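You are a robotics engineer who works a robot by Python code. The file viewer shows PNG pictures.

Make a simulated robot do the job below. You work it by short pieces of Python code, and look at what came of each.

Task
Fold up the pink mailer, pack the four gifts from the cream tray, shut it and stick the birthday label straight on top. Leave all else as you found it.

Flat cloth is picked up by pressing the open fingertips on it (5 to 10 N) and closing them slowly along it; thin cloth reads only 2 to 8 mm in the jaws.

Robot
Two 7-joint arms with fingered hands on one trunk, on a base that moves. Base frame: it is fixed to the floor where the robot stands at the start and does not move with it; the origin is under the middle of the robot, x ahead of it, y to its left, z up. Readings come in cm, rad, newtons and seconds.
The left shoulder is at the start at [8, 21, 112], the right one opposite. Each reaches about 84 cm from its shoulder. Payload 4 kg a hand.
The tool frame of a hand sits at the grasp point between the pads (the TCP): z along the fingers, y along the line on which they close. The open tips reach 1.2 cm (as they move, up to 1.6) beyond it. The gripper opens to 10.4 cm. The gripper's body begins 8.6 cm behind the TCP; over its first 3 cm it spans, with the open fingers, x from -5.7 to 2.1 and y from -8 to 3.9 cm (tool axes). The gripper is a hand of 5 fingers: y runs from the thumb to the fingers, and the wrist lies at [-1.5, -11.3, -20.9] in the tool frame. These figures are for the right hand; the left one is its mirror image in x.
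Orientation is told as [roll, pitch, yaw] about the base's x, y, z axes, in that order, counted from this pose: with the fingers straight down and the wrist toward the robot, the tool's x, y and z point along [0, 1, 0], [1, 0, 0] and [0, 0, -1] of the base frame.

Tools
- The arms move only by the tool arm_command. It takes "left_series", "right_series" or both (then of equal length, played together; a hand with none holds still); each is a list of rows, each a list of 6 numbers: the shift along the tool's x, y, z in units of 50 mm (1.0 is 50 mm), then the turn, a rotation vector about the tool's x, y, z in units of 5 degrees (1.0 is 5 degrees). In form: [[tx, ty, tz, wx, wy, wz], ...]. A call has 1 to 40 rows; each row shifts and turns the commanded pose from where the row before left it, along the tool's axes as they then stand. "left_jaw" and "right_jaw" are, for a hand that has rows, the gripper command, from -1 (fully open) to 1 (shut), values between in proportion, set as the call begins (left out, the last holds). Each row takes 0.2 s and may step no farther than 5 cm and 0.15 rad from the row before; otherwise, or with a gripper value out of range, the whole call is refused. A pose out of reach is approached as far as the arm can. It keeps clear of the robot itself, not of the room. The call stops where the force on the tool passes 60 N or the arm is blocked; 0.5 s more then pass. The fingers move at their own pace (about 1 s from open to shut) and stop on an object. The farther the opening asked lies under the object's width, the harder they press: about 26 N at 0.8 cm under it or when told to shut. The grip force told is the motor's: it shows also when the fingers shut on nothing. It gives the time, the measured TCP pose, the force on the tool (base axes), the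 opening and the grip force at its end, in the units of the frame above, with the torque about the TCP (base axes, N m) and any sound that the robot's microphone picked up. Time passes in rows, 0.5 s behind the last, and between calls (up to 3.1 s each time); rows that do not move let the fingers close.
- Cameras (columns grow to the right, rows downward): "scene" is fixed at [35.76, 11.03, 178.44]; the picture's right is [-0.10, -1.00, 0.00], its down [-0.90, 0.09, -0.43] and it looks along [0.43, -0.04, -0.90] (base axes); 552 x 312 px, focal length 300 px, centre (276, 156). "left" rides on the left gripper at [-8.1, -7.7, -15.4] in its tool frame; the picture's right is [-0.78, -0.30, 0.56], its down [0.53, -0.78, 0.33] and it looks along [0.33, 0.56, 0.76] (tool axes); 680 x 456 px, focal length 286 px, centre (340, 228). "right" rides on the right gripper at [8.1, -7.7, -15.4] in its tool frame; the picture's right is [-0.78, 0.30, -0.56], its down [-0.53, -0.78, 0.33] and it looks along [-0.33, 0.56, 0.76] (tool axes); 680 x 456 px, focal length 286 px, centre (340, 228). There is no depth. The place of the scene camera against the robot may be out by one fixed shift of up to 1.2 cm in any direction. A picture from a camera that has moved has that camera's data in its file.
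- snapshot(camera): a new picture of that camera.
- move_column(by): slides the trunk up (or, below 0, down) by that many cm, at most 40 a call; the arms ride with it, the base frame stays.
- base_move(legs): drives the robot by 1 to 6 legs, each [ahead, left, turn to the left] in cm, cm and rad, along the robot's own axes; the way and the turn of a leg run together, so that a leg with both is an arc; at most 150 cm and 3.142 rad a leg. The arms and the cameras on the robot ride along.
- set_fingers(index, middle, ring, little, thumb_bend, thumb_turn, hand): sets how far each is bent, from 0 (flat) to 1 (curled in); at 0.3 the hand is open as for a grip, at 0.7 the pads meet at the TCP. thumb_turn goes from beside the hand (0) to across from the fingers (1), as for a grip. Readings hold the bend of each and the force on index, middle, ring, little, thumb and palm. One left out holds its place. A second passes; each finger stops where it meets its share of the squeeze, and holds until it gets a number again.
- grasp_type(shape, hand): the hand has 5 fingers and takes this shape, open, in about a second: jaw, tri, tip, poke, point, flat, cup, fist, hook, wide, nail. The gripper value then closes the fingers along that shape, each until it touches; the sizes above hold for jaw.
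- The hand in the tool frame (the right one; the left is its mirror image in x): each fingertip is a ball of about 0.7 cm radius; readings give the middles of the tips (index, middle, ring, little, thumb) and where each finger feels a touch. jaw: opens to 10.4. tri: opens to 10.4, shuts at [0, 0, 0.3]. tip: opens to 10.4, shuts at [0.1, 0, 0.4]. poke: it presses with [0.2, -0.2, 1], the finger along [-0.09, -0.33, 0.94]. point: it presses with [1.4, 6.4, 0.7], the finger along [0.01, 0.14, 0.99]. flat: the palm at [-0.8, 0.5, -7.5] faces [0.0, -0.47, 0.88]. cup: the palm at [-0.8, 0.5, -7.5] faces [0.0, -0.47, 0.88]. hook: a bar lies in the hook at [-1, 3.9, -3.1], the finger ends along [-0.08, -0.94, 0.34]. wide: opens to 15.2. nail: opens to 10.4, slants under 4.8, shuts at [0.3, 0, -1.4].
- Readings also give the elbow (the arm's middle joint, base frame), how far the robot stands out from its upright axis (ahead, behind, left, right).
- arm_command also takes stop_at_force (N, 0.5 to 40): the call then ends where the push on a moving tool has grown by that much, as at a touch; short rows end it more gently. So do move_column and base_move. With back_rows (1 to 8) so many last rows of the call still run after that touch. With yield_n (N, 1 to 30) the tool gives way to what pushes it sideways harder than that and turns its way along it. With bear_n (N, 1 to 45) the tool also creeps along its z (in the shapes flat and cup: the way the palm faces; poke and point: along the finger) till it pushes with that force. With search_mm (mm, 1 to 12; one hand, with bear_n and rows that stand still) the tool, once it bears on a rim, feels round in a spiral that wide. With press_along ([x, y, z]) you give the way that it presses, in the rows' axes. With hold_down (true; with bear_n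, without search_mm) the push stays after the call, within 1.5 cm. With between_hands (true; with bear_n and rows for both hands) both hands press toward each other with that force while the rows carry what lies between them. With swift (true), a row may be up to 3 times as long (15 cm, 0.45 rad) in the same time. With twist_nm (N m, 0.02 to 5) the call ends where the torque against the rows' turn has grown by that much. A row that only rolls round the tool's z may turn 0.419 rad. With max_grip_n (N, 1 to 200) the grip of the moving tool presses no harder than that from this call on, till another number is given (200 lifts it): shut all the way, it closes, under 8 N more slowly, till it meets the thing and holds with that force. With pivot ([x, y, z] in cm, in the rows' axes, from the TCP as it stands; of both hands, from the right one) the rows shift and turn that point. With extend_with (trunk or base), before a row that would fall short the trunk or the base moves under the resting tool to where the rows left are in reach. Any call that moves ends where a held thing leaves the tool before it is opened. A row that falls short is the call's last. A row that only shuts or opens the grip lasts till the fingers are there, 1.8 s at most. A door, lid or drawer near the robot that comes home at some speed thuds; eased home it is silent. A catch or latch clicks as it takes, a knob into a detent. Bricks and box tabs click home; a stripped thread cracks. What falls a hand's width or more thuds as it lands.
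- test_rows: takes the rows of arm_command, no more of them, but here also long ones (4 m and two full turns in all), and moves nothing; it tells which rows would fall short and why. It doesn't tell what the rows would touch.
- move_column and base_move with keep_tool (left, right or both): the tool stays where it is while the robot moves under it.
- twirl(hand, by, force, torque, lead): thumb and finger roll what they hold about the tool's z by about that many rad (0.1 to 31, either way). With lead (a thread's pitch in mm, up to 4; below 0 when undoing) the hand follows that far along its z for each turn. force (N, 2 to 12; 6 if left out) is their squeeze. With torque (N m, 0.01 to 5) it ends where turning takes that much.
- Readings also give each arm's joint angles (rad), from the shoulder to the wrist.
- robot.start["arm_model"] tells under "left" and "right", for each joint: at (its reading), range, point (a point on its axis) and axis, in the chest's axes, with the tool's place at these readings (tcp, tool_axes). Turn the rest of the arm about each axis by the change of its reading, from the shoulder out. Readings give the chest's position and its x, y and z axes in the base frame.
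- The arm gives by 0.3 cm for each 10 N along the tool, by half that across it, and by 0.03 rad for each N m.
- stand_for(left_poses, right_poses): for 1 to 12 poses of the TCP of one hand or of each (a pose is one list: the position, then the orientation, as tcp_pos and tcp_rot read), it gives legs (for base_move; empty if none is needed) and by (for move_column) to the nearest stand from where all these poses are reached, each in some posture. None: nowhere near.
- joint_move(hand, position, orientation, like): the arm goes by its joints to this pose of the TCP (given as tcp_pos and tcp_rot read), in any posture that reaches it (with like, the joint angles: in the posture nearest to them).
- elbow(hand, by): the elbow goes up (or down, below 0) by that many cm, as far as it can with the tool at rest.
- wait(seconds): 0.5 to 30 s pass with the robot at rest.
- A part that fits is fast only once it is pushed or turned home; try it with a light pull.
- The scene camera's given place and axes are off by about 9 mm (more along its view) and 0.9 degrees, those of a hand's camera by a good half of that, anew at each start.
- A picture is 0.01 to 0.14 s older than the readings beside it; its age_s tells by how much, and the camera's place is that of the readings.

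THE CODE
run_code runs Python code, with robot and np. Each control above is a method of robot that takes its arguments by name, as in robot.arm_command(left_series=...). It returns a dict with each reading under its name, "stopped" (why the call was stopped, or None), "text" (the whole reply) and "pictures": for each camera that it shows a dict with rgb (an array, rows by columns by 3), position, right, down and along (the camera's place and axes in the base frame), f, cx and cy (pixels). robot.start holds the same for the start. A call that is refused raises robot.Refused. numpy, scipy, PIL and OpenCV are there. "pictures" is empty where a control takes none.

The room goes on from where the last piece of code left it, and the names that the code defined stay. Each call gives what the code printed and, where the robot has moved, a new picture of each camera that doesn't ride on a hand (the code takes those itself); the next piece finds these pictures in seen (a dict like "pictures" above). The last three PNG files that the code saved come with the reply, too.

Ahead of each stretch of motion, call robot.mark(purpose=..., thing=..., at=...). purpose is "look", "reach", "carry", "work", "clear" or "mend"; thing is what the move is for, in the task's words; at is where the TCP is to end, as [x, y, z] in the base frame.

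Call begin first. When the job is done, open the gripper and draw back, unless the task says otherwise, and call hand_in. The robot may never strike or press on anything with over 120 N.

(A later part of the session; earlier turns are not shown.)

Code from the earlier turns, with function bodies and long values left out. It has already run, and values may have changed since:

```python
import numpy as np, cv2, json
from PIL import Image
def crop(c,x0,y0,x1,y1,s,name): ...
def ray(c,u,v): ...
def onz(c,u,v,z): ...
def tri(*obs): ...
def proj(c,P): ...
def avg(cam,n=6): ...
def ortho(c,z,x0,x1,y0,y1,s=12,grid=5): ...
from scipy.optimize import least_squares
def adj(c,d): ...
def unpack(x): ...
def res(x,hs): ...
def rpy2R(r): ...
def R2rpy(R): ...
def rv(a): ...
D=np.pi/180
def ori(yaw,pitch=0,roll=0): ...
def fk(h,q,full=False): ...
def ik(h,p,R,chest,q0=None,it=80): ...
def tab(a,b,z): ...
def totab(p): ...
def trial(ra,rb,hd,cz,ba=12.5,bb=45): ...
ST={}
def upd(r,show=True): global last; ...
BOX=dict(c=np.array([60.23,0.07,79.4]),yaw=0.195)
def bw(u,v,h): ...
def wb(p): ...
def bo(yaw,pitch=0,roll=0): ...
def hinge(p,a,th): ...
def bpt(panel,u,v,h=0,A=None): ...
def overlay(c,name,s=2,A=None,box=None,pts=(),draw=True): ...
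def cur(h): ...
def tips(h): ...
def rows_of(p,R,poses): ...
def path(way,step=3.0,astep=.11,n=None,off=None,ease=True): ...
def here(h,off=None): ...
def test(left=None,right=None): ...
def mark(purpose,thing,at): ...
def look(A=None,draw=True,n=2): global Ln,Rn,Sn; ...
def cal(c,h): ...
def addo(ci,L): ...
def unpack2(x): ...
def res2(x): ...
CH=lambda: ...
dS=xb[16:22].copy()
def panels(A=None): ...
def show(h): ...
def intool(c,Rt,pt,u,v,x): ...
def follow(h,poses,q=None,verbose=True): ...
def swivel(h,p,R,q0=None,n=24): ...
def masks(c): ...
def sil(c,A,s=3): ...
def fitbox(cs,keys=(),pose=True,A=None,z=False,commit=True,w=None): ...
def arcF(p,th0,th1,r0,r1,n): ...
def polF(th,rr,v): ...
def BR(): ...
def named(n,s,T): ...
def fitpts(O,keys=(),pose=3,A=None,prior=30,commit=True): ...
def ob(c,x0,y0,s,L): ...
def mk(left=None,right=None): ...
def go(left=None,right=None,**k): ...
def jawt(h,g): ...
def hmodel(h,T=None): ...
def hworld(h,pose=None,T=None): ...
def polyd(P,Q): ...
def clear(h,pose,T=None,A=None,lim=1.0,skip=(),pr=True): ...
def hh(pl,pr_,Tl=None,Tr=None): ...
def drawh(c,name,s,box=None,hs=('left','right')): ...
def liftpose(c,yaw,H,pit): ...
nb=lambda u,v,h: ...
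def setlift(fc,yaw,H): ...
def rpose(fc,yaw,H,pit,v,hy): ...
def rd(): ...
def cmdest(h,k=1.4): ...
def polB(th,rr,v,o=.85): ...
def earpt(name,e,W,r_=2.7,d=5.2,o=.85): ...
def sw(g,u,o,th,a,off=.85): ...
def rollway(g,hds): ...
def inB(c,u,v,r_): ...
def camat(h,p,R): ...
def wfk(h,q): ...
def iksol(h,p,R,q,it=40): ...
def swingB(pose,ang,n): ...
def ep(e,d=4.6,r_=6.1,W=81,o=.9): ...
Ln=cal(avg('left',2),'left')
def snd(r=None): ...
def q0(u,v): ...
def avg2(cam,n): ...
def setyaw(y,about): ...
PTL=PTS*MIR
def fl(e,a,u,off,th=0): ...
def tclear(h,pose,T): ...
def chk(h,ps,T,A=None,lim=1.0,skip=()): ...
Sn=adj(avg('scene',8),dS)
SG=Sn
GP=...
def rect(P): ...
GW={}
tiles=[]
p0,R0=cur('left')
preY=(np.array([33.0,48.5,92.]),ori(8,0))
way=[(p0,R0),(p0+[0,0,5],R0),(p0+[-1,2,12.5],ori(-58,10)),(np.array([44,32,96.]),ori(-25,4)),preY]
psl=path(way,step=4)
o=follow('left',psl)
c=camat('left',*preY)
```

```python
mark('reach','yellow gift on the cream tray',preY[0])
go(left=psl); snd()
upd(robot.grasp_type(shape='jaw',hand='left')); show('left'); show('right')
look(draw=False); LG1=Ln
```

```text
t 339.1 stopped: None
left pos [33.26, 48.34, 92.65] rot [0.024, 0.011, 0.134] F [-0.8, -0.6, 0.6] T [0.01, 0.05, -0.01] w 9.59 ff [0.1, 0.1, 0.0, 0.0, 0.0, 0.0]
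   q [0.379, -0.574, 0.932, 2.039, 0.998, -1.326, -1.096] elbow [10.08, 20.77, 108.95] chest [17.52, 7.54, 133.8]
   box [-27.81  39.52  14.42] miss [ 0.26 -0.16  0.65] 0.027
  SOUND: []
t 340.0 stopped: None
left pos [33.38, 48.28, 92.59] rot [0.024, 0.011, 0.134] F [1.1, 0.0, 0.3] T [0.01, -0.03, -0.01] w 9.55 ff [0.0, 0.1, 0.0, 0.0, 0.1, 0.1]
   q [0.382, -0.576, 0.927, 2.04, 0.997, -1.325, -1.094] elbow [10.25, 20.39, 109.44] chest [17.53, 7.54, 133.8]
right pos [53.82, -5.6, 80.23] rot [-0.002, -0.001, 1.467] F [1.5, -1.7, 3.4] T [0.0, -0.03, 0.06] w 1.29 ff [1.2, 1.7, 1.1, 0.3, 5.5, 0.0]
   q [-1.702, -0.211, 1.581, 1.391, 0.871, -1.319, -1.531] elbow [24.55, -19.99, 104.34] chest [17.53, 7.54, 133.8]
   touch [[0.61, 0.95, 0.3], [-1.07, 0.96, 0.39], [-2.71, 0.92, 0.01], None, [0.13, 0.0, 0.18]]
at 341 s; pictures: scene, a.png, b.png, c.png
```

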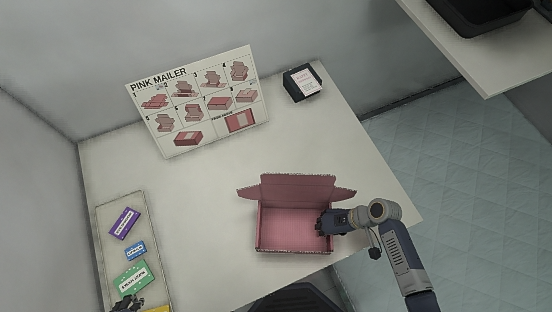

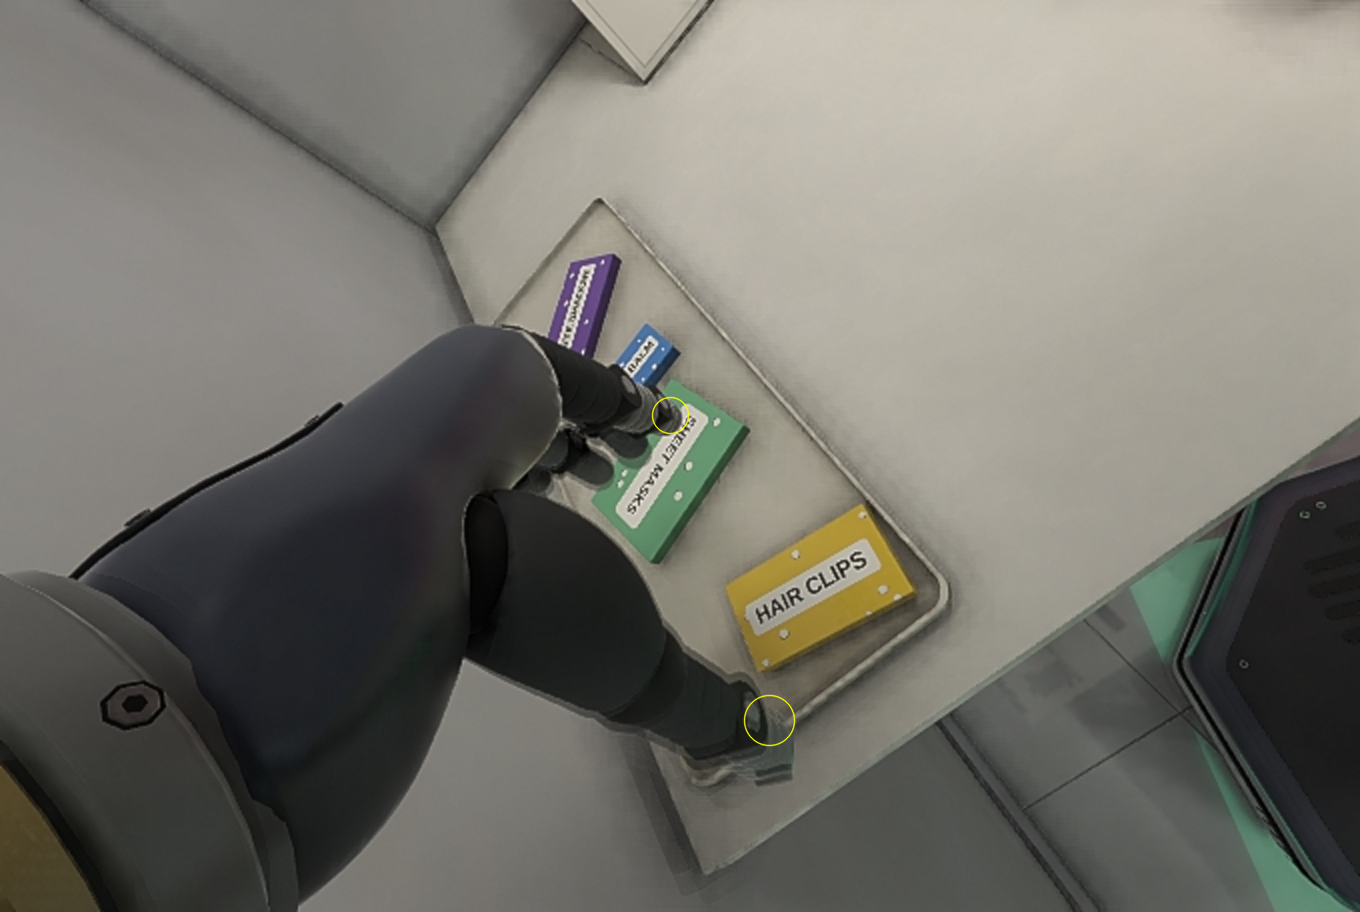

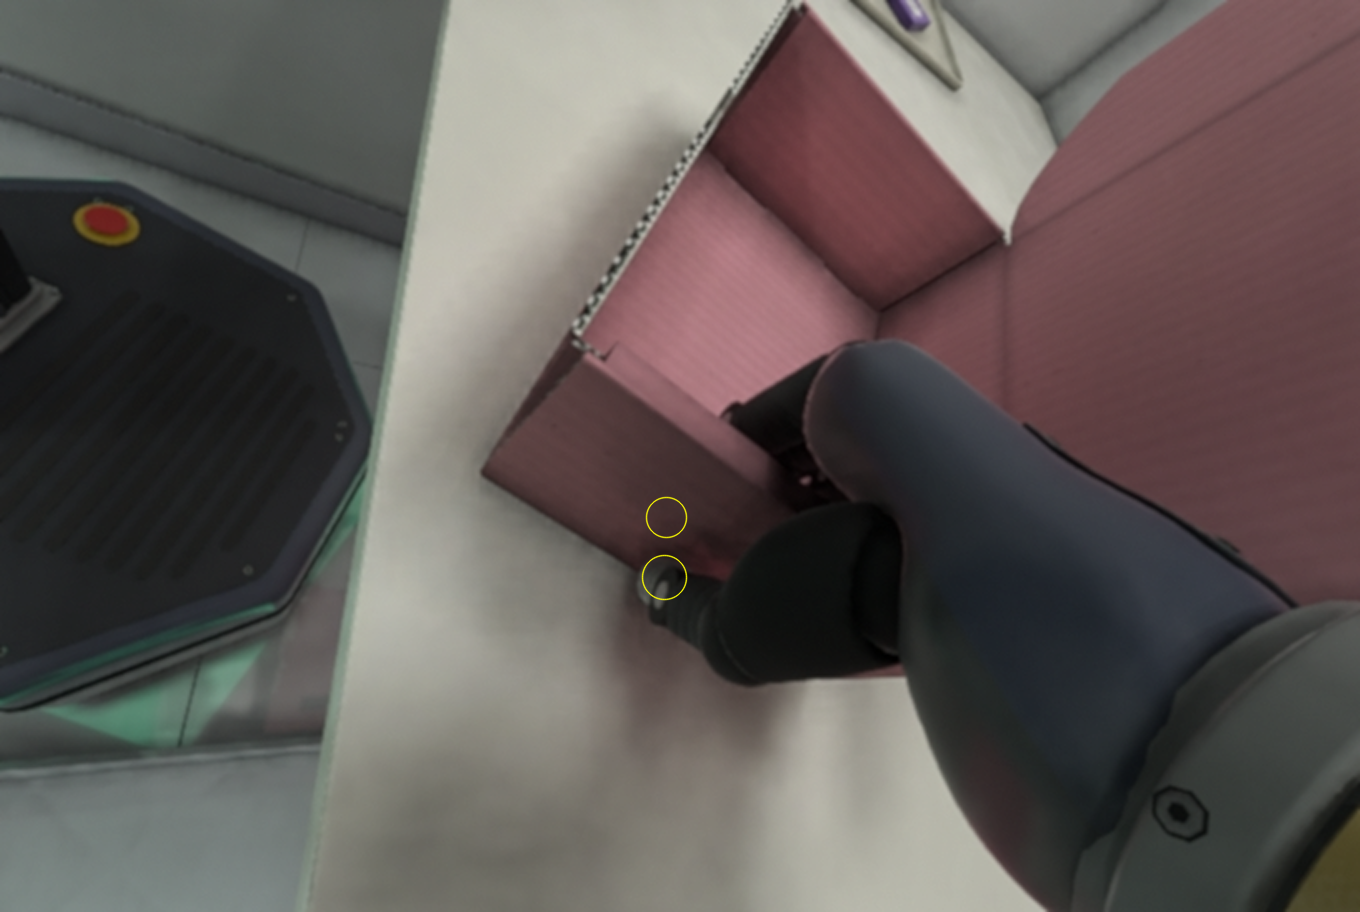

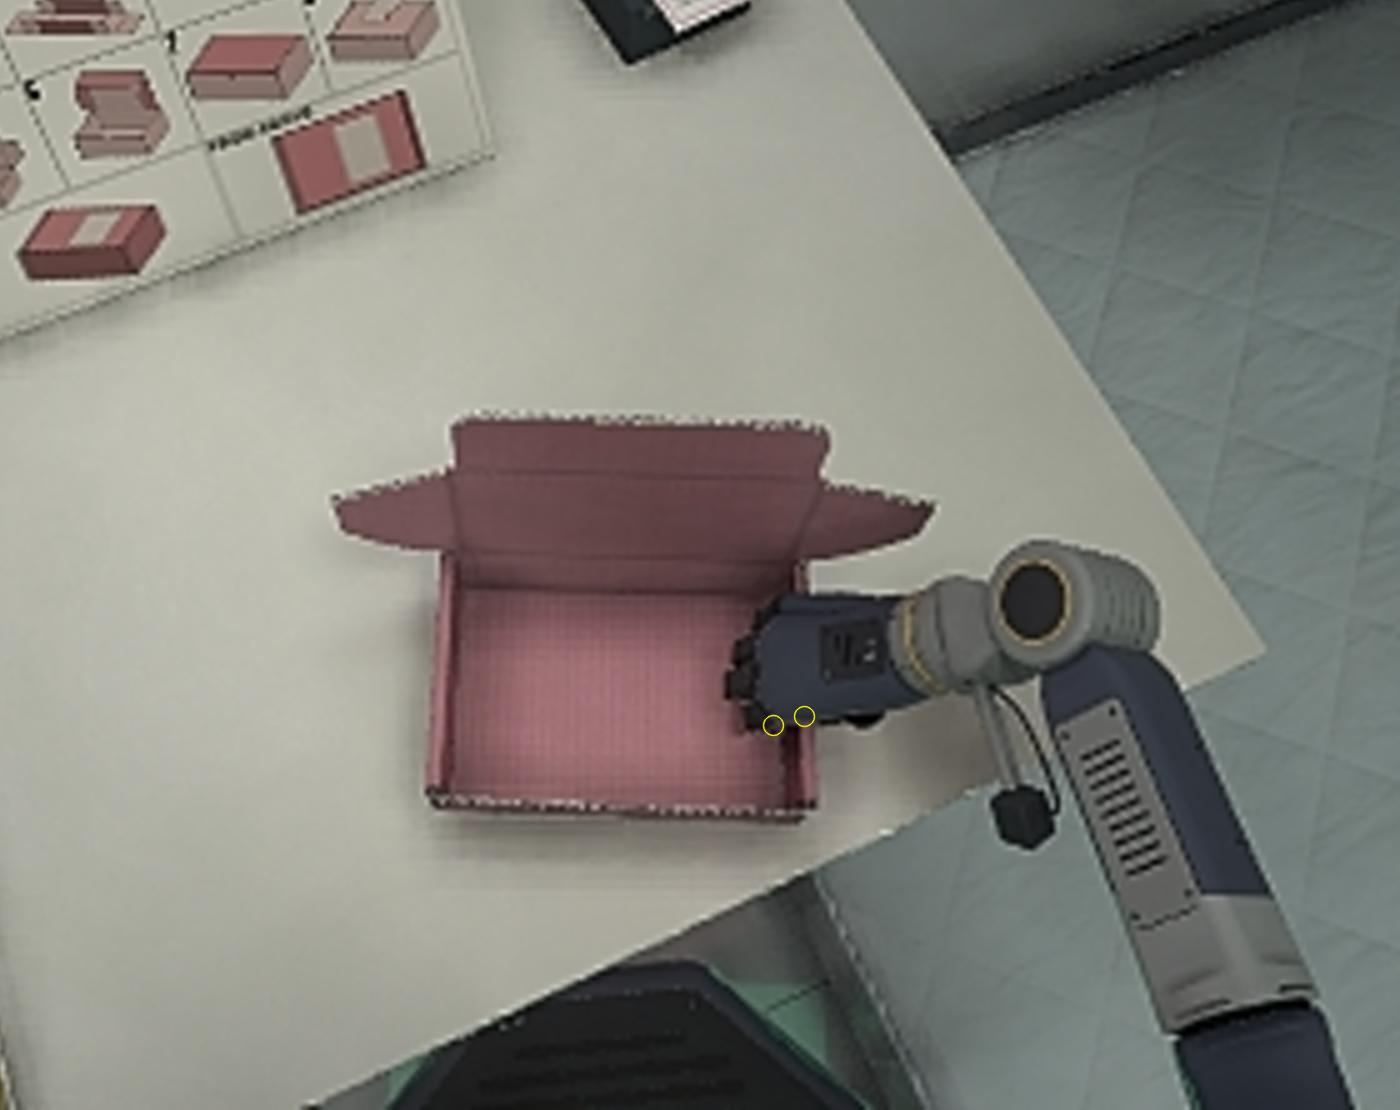

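```python
LG1=cal(avg('left',4),'left')
crop(LG1,350,235,490,360,8,'a.png')
crop(LG1,265,115,385,290,6,'b.png')
Sn=adj(avg('scene',4),dS); overlay(Sn,'c.png',6,box=(220,160,380,270))
```

```text
at 344 s; pictures: a.png, b.png, c.png
```

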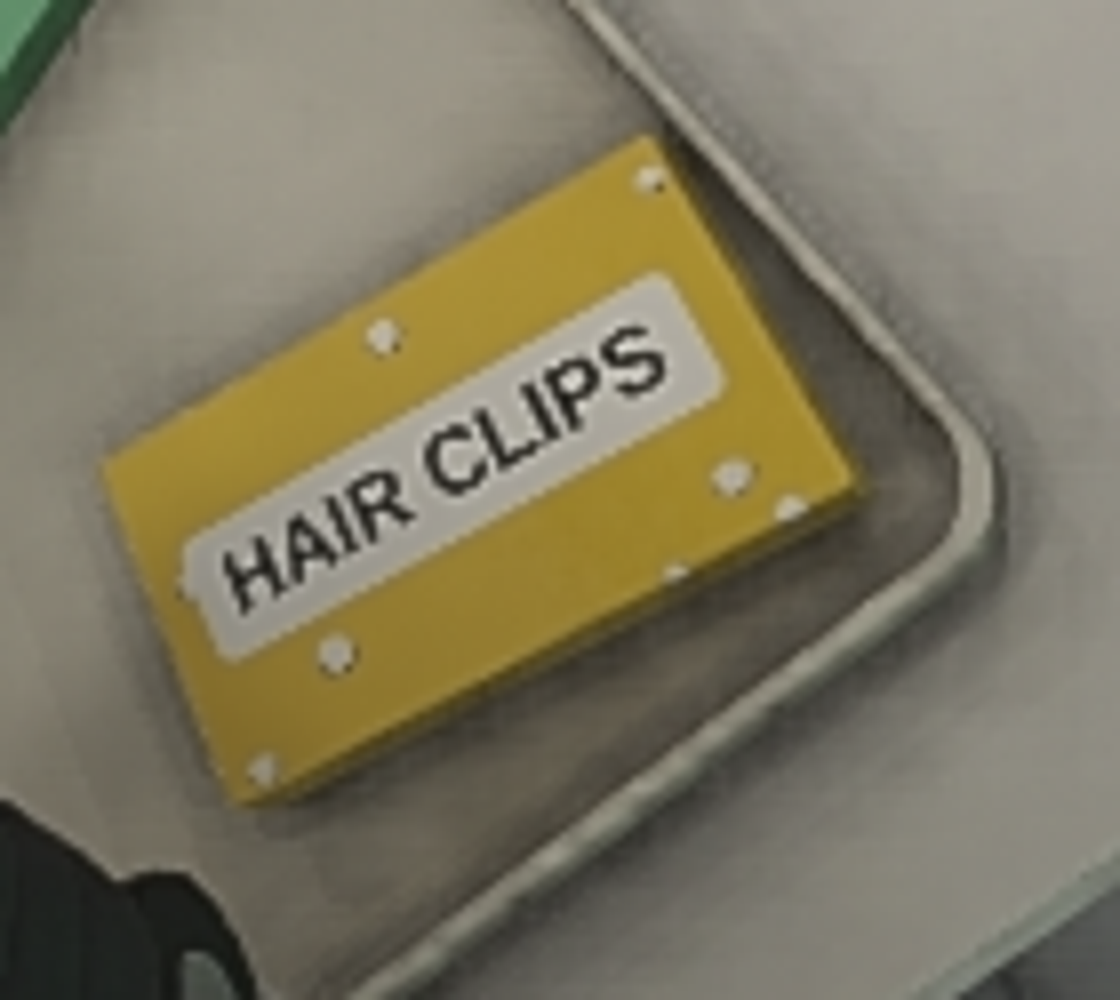

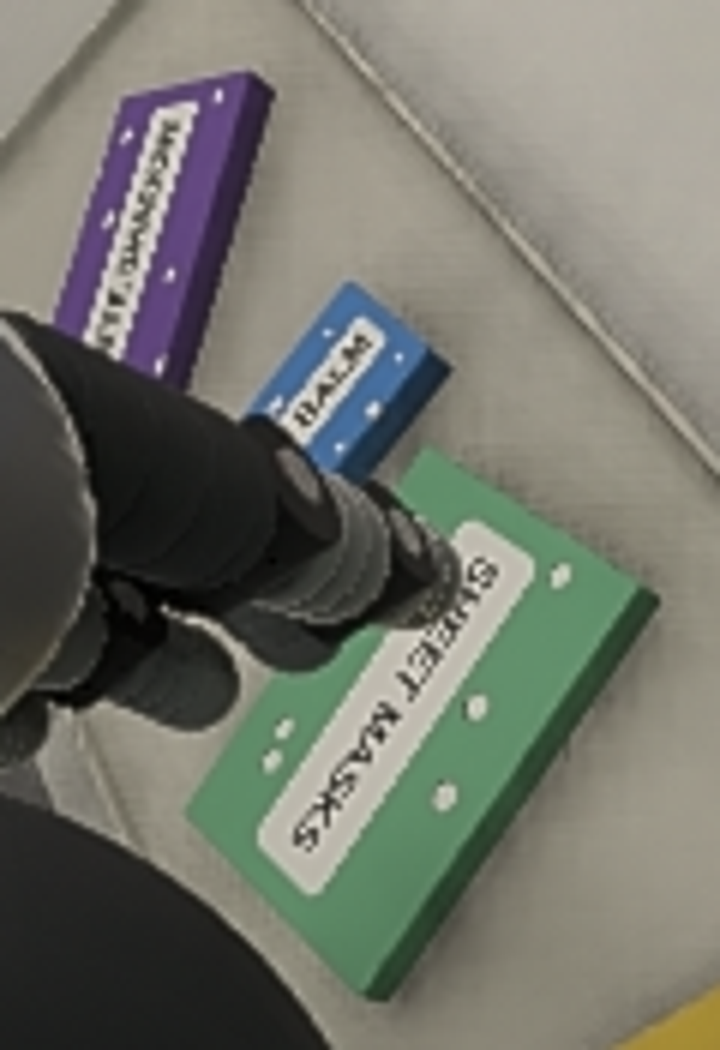

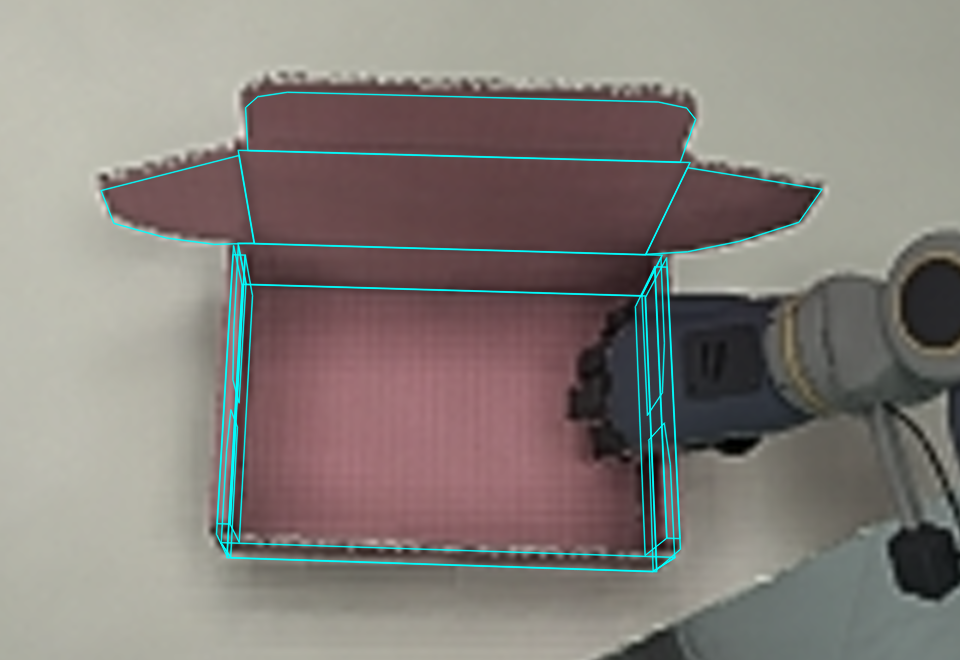

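```python
A8=lambda u,v:(350+u/8,235+v/8); B6=lambda u,v:(265+u/6,115+v/6); S8=lambda u,v:(80+u/8,175+v/8)
pairs={'g0':(B6(427,446),S8(505,672)),'g1':(B6(640,583),S8(598,826)),'g2':(B6(362,995),S8(350,1012)),'g3':(B6(186,817),S8(262,853)),'b0':(B6(350,280),S8(497,520)),'b1':(B6(430,348),S8(536,600)),'p0':(B6(122,98),S8(378,252)),'p1':(B6(250,70),S8(486,306)),'y0':(A8(648,133),S8(712,1034))}
for k,(a,b) in pairs.items(): print(k,tri((LG1,*a),(SG,*b)))
def thick(top,bot,z):
    P=onz(LG1,*top,z); r=least_squares(lambda t:proj(LG1,P-[0,0,t[0]])-np.array(bot),[1.]); return round(r.x[0],2),np.round(r.fun,1)
print('green',thick(B6(640,583),B6(660,600),79.7),thick(B6(362,995),B6(385,1000),79.7),'blue',thick(B6(430,348),B6(452,370),79.7),'purple',thick(B6(250,70),B6(275,93),79.7),'yellow',thick(A8(233,805),A8(262,810),79.7))
for z in(79.4,79.8):
    Y=[onz(LG1,*A8(*p),z) for p in((648,133),(856,478),(233,805),(100,465))]; print('yellow',z,rect(Y))
    G=[onz(LG1,*B6(*p),z) for p in((427,446),(640,583),(362,995),(186,817))]; print('green',z,rect(G))
print('rim inner',[totab(onz(LG1,*A8(*p),79.3)).round(1) for p in((345,995),(930,555),(940,425),(570,5))], 'yellow',[totab(p).round(1) for p in Y])
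print('table corner',totab(onz(LG1,707/2,873/2,78.08)).round(1),totab(onz(LG1,437/2,228/2,78.08)).round(1),totab(onz(LG1,1360/2,420/2,78.08)).round(1))
```

```text
g0 (array([51.21, 54.56, 79.72]), array([0.1, 0.1]))
g1 (array([45.17, 50.51, 79.57]), array([0.16, 0.16]))
g2 (array([39.39, 59.13, 79.75]), array([0.1, 0.1]))
g3 (array([45.3 , 63.12, 79.89]), array([0.05, 0.05]))
b0 (array([57.22, 55.55, 79.68]), array([0.15, 0.15]))
b1 (array([53.92, 53.83, 79.5 ]), array([0.24, 0.24]))
p0 (array([68.97, 61.7 , 79.9 ]), array([0.16, 0.16]))
p1 (array([66.18, 56.96, 79.88]), array([0.26, 0.26]))
y0 (array([37.52, 45.64, 79.41]), array([0.13, 0.13]))
green (np.float64(0.91), array([ 0.2, -0.3])) (np.float64(0.79), array([-0. ,  0.2])) blue (np.float64(1.02), array([ 0.4, -0.5])) purple (np.float64(1.12), array([ 0.1, -0.1])) yellow (np.float64(0.82), array([ 0. , -0.5]))
yellow 79.4 (array([34.45, 49.87, 79.4 ]), np.float64(4.95), np.float64(9.06), np.float64(8.6), np.float64(8.6))
green 79.4 (array([45.49, 57.17, 79.4 ]), np.float64(7.39), np.float64(10.51), np.float64(33.8), np.float64(33.7))
yellow 79.8 (array([34.35, 49.72, 79.8 ]), np.float64(4.88), np.float64(8.93), np.float64(8.6), np.float64(8.6))
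green 79.8 (array([45.23, 56.92, 79.8 ]), np.float64(7.29), np.float64(10.36), np.float64(33.8), np.float64(33.7))
rim inner [array([ 2.7, 93.2, 79.3]), array([ 2.8, 84.2, 79.3]), array([ 3.8, 83.2, 79.3]), array([10.9, 83.2, 79.3])] yellow [array([ 8.6, 83.5, 79.8]), array([ 3.8, 84.2, 79.8]), array([ 5.2, 93.1, 79.8]), array([10. , 92.3, 79.8])]
table corner [ -0.7 101.9  78.1] [ 77.  102.8  78.1] [-0.4 68.  78.1]
at 344 s; pictures: none, as the robot has not moved
```

```python
BOX['c']=bw(.25,.15,0); BOX['yaw']=-.13
def gj(w): return 1-2*w/10.4
GF={'yellow':dict(c=np.array([34.42,49.80]),w=4.92,l=9.0,hd=8.6,top=79.5,t=.85),
    'green':dict(c=np.array([45.28,56.85]),w=7.3,l=10.4,hd=33.8,top=79.65,t=.9),
    'purple':dict(c=np.array([63.4,61.85]),w=5.7,l=9.95,hd=58.4,top=79.85,t=1.15),
    'blue':dict(c=np.array([54.2,57.3]),w=3.95,l=6.1,hd=28,top=79.7,t=1.0)}
def gpose(k,z,side=0,fwd=0):
    g=GF[k]; a=g['hd']*D; f=np.array([np.cos(a),np.sin(a)]); l=np.array([-f[1],f[0]])
    return np.r_[g['c']+fwd*f+side*l,z],ori(g['hd'],0)
for k,h0 in(('yellow',0.15),('green',1.0),('purple',1.9),('blue',3.05)):
    for u in(0,.5,1.):
        pose=(bw(u,0,h0+1.15),bo(0)); T=jawt('left',gj(GF[k]['w']+1.0))
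        print(k,u,clear('left',pose,T,None,1.5,('base',),False),hh(pose,cur('right'),T,None)[0])
g=gpose('yellow',82.3,1.3,.3)
ps=path([cur('left'),g],step=2.5); follow('left',ps)
mark('reach','yellow gift on the cream tray',gpose('yellow',79.8,1.3,.3)[0])
go(left=ps,left_jaw=gj(6.1),max_grip_n=10)
Ln=cal(avg('left',3),'left')
def giftov(c,name,s=3,box=None,keys=None):
    im=cv2.resize(c['rgb'],None,fx=s,fy=s,interpolation=cv2.INTER_CUBIC)
    for k in keys or GF:
        g=GF[k]; W=np.array([gpose(k,g['top'],a*g['l']/2,b*g['w']/2)[0] for a,b in((1,1),(1,-1),(-1,-1),(-1,1))])
        if ((W-c['position'])@np.array(c['along'])).min()<1: continue
        cv2.polylines(im,[((proj(c,W)*s-.5)*16).astype(np.int32)],True,(255,0,255),1,cv2.LINE_AA,4)
    for p in tips('left'):
        uv=proj(c,p)*s-.5; cv2.circle(im,(int(uv[0]),int(uv[1])),int(.7*c['f']*s/((p-c['position'])@np.array(c['along']))),(255,255,0),1,cv2.LINE_AA)
    if box: im=im[int(box[1]*s):int(box[3]*s),int(box[0]*s):int(box[2]*s)]
    Image.fromarray(im).save(name)
giftov(Ln,'a.png',4,(200,120,500,400)); print(ST['left_fingertips'])
```

```text
yellow 0 [('table', 'mtip', np.float64(0.3))] 5.4
yellow 0.5 [('B', 'mf', np.float64(1.3)), ('table', 'mtip', np.float64(0.3))] 5.0
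yellow 1.0 [('B', 'mf', np.float64(0.8)), ('table', 'mtip', np.float64(0.3))] 4.7
green 0 [('F', 'thumb', np.float64(1.2)), ('B', 'mf', np.float64(1.3)), ('table', 'mtip', np.float64(1.2))] 5.7
green 0.5 [('B', 'mf', np.float64(0.8)), ('L', 'mf', np.float64(1.4)), ('table', 'mtip', np.float64(1.2))] 5.5
green 1.0 [('B', 'mf', np.float64(0.3)), ('L', 'mf', np.float64(0.9)), ('table', 'mtip', np.float64(1.2))] 5.2
purple 0 [] 5.9
purple 0.5 [('B', 'mf', np.float64(1.2)), ('L', 'mf', np.float64(1.4))] 5.8
purple 1.0 [('B', 'mf', np.float64(0.7)), ('L', 'mf', np.float64(0.9))] 5.7
blue 0 [] 6.0
blue 0.5 [] 5.9
blue 1.0 [('B', 'mf', np.float64(1.0)), ('L', 'mf', np.float64(1.0))] 5.8
left min margin 0.56 joint 4 at row 0; maxerr 0.0 end q [ 0.31 -0.43  0.92  1.64  0.97 -1.14 -1.3 ] elbow [ 13.  23. 107.] elbow zmin 107 bmax 69
t 346.2 stopped: None
left pos [34.28, 51.37, 82.5] rot [0.006, 0.0, 0.149] F [0.6, 0.1, 0.4] T [-0.01, 0.0, 0.01] w 6.03 ff [0.0, 0.0, 0.0, 0.0, 0.0, 0.0]
   q [0.312, -0.44, 0.92, 1.651, 0.983, -1.136, -1.302] elbow [12.58, 22.75, 107.27] chest [17.52, 7.58, 133.8]
   box [-27.75  42.28   4.27] miss [-0.24  0.24  0.2 ] 0.006
[[-0.64, 3.67, 0.43], [1.07, 3.62, 0.42], [2.69, 3.93, -0.05], [4.37, 3.97, -1.25], [0.06, -3.67, 0.25]]
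at 346 s; pictures: scene, a.png
```

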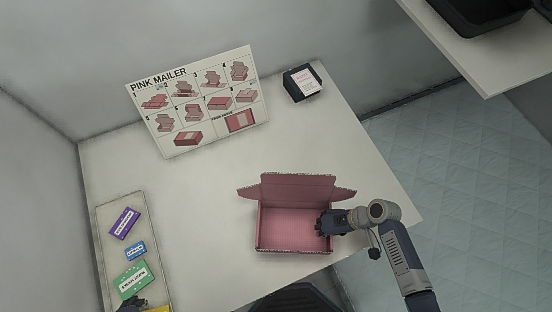

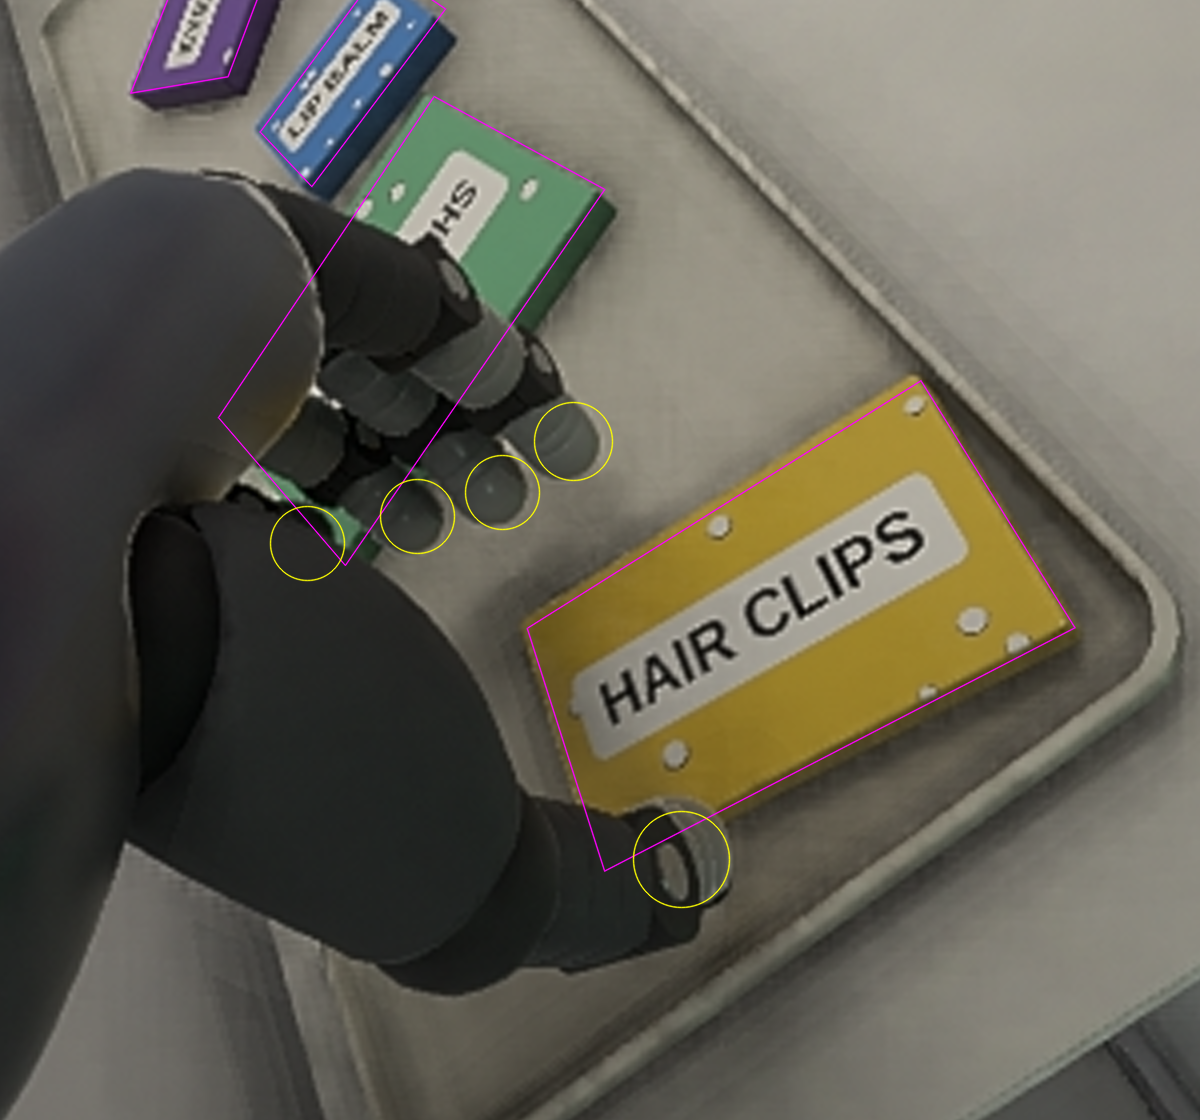

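```python
g=gpose('yellow',79.3,1.3,.32); g1=gpose('yellow',81.3,1.3,.32)
ps=path([cur('left'),g1,g],step=.55,ease=False)
go(left=ps,stop_at_force=2.5)
print([np.round(t,2) for t in tips('left')])
```

```text
t 348.2 stopped: stopped in row 6 (left hand): the force on the tool changed by as much as was asked; the commanded pose now lies on the row's line, as far along as the tool got
left pos [34.63, 51.24, 79.63] rot [0.0, 0.0, 0.15] F [-0.7, -1.5, 1.1] T [0.0, -0.06, -0.01] w 6.18 ff [0.0, 1.0, 0.0, 0.1, 0.0, 0.0]
   q [0.305, -0.412, 0.901, 1.55, 0.99, -1.075, -1.36] elbow [13.51, 22.87, 106.7] chest [17.5, 7.56, 133.8]
   touch [None, [0.77, 3.62, 1.18], None, None, None]
   box [-27.39  42.2    1.4 ] miss [0.09 0.11 0.33] 0.0
[array([38.47, 51.27, 79.28]), array([38.05, 52.84, 79.21]), array([38.11, 54.49, 79.68]), array([37.9 , 56.15, 80.88]), array([30.91, 50.62, 79.31])]
at 348 s; pictures: scene
```

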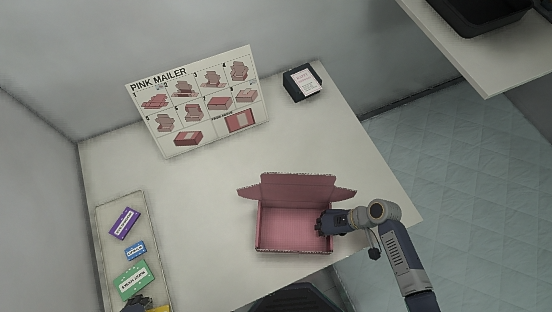

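```python
p,R=cur('left')
go(left=[(p+[0,0,.05],R)]*5,left_jaw=1,max_grip_n=10); print(ST['left_finger_force'],ST['left_fingertips'])
Ln=cal(avg('left',2),'left'); giftov(Ln,'a.png',4,(200,120,500,400))
```

```text
t 349.7 stopped: None
left pos [34.61, 51.16, 79.68] rot [0.0, 0.002, 0.152] F [-0.3, 1.6, 0.0] T [-0.03, -0.01, -0.03] w 4.34 ff [5.3, 2.9, 1.4, 0.1, 9.5, 0.1]
   q [0.305, -0.414, 0.902, 1.552, 0.988, -1.077, -1.356] elbow [13.51, 22.87, 106.7] chest [17.51, 7.57, 133.8]
   touch [[-0.58, 2.24, 0.4], [1.08, 2.28, 0.34], [2.69, 2.11, 0.01], None, [-0.12, -2.58, 0.28]]
   box [-27.39  42.11   1.45] miss [-0.02 -0.08  0.  ] 0.003
10.4 [[-0.6, 2.81, 0.4], [1.12, 2.82, 0.39], [2.65, 2.71, 0.03], [4.29, 2.5, -1.21], [-0.14, -3.22, 0.36]]
at 350 s; pictures: scene, a.png
```

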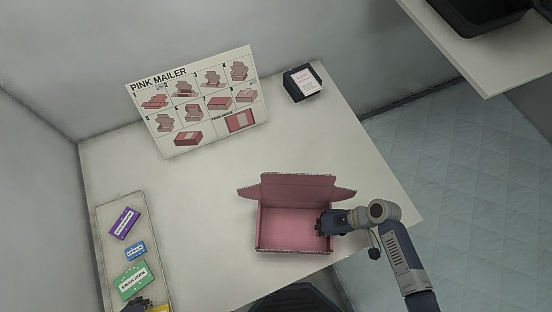

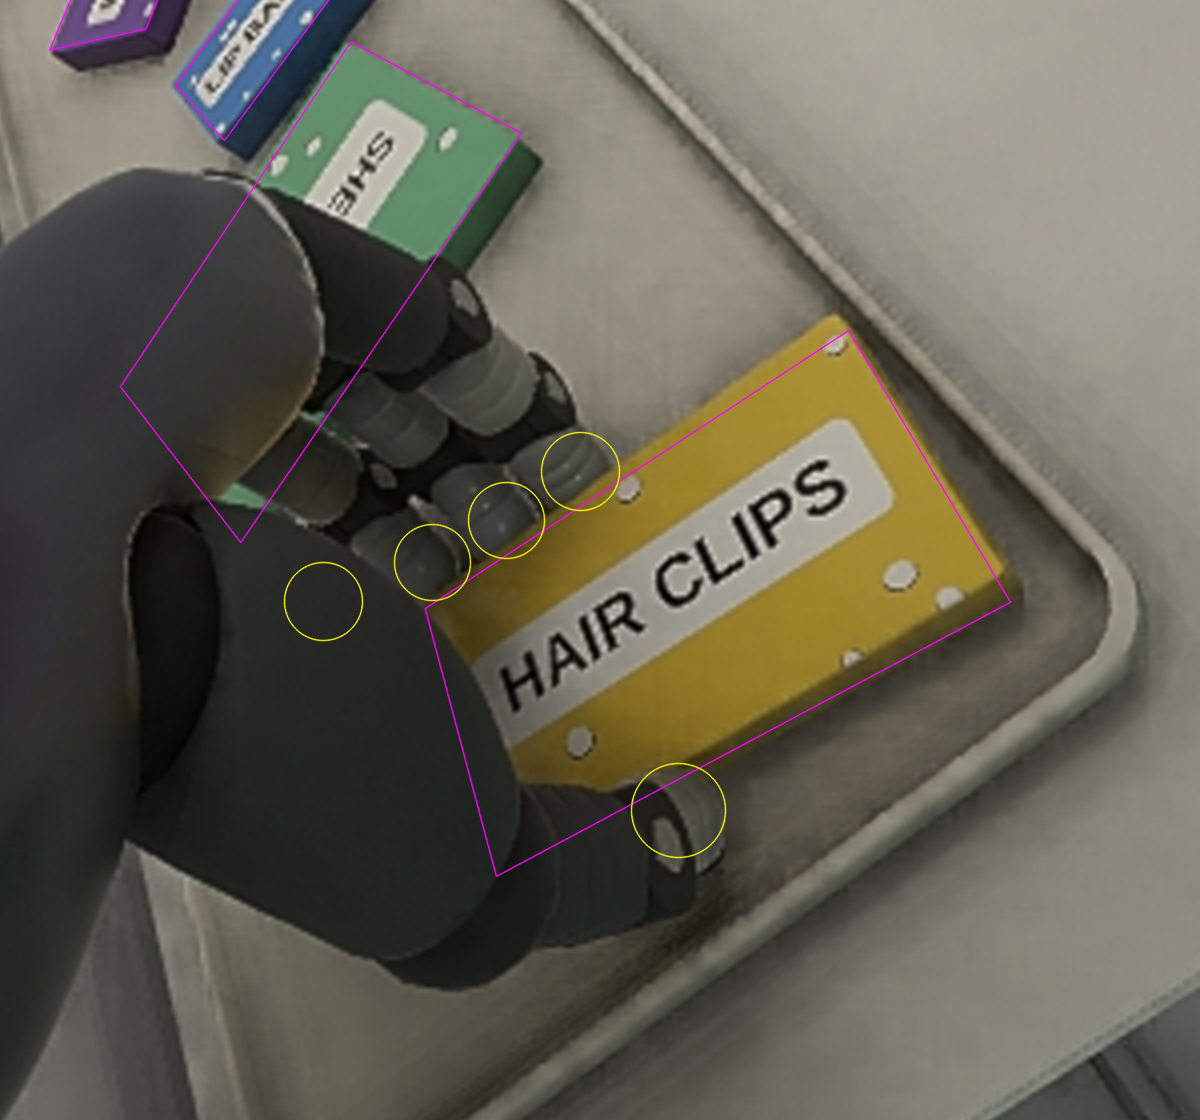

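```python
def carry(side,h0,hd=0,u=0.,v=0.,zb=1.23,gap=.7):
    p,R=cur('left'); Rb=bo(hd); t=bw(u,v,h0+zb+gap)+Rb[:,0]*side
    a0=np.degrees(ST['left_tcp_rot'][2]); a1=hd+BOX['yaw']/D
    m=lambda f:ori(a0+(a1-a0)*f,0)
    up=np.r_[p[:2],p[2]+3.0]; top=np.r_[t[:2],78.23+11.0]
    mid=(p+t)/2; mid[2]=93.; mid[0]=min(mid[0],52)
    a=p+(mid-p)*.25; a[2]=89.
    b=top+(mid-top)*.3; b[2]=92.5
    ps=path([(p,R),(up,R),(a,m(.15)),(mid,m(.55)),(b,m(.92)),(top,Rb),(t,Rb)],step=3.6)
    return ps
def giftclear(ps,k,side,zb=1.23):
    g=GF[k]; xs=np.linspace(-1,1,7); pts=np.array([[a*g['l']/2-side,b*g['w']/2,zb] for a in xs for b in xs]); best=(9,)
    for i,(p,R) in enumerate(ps):
        B=np.array([wb(q) for q in p+pts@R.T])
        for n,Q in panels()[0].items():
            if n=='base': continue
            d=polyd(B,Q).min()
            if d<best[0]: best=(round(d,1),n,i)
    return best
ps=carry(1.3,.15,v=.3); T=np.array(ST['left_fingertips']); print(len(ps)); follow('left',ps); chk('left',ps,T,lim=2,skip=('base',)); print(giftclear(ps,'yellow',1.3),min(hh(p,cur('right'),T,None)[0] for p in ps[-8:]))
mark('carry','yellow gift into the pink mailer',ps[-1][0]-[0,0,.7])
go(left=ps); snd()
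look()
```

```text
23
left min margin 0.31 joint 4 at row 10; maxerr 0.0 end q [ 0.94 -0.32 -1.3   1.44 -0.56 -0.76  0.41] elbow [ 18.  22. 105.] elbow zmin 105 bmax 69
left clear {'table': (1.1, 'itip', 22)}
(np.float64(5.1), 'B', 22) 6.8
t 355.3 stopped: None
left pos [56.76, 7.31, 80.39] rot [0.003, -0.008, -0.126] F [0.1, 0.7, 0.3] T [-0.05, 0.03, -0.03] w 4.21 ff [5.0, 2.7, 1.3, 0.0, 8.9, 0.1]
   q [0.817, -0.215, -1.311, 1.449, -0.546, -0.812, 0.56] elbow [19.63, 25.11, 104.5] chest [17.65, 7.49, 133.84]
   touch [[-0.48, 2.32, 0.37], [1.09, 2.27, 0.42], [2.68, 2.15, 0.1], None, [0.07, -2.65, 0.35]]
   box [0.25 1.51 2.16] miss [ 0.24 -0.13  0.08] 0.009
  SOUND: []
at 355 s; pictures: scene, a.png, b.png, c.png
```

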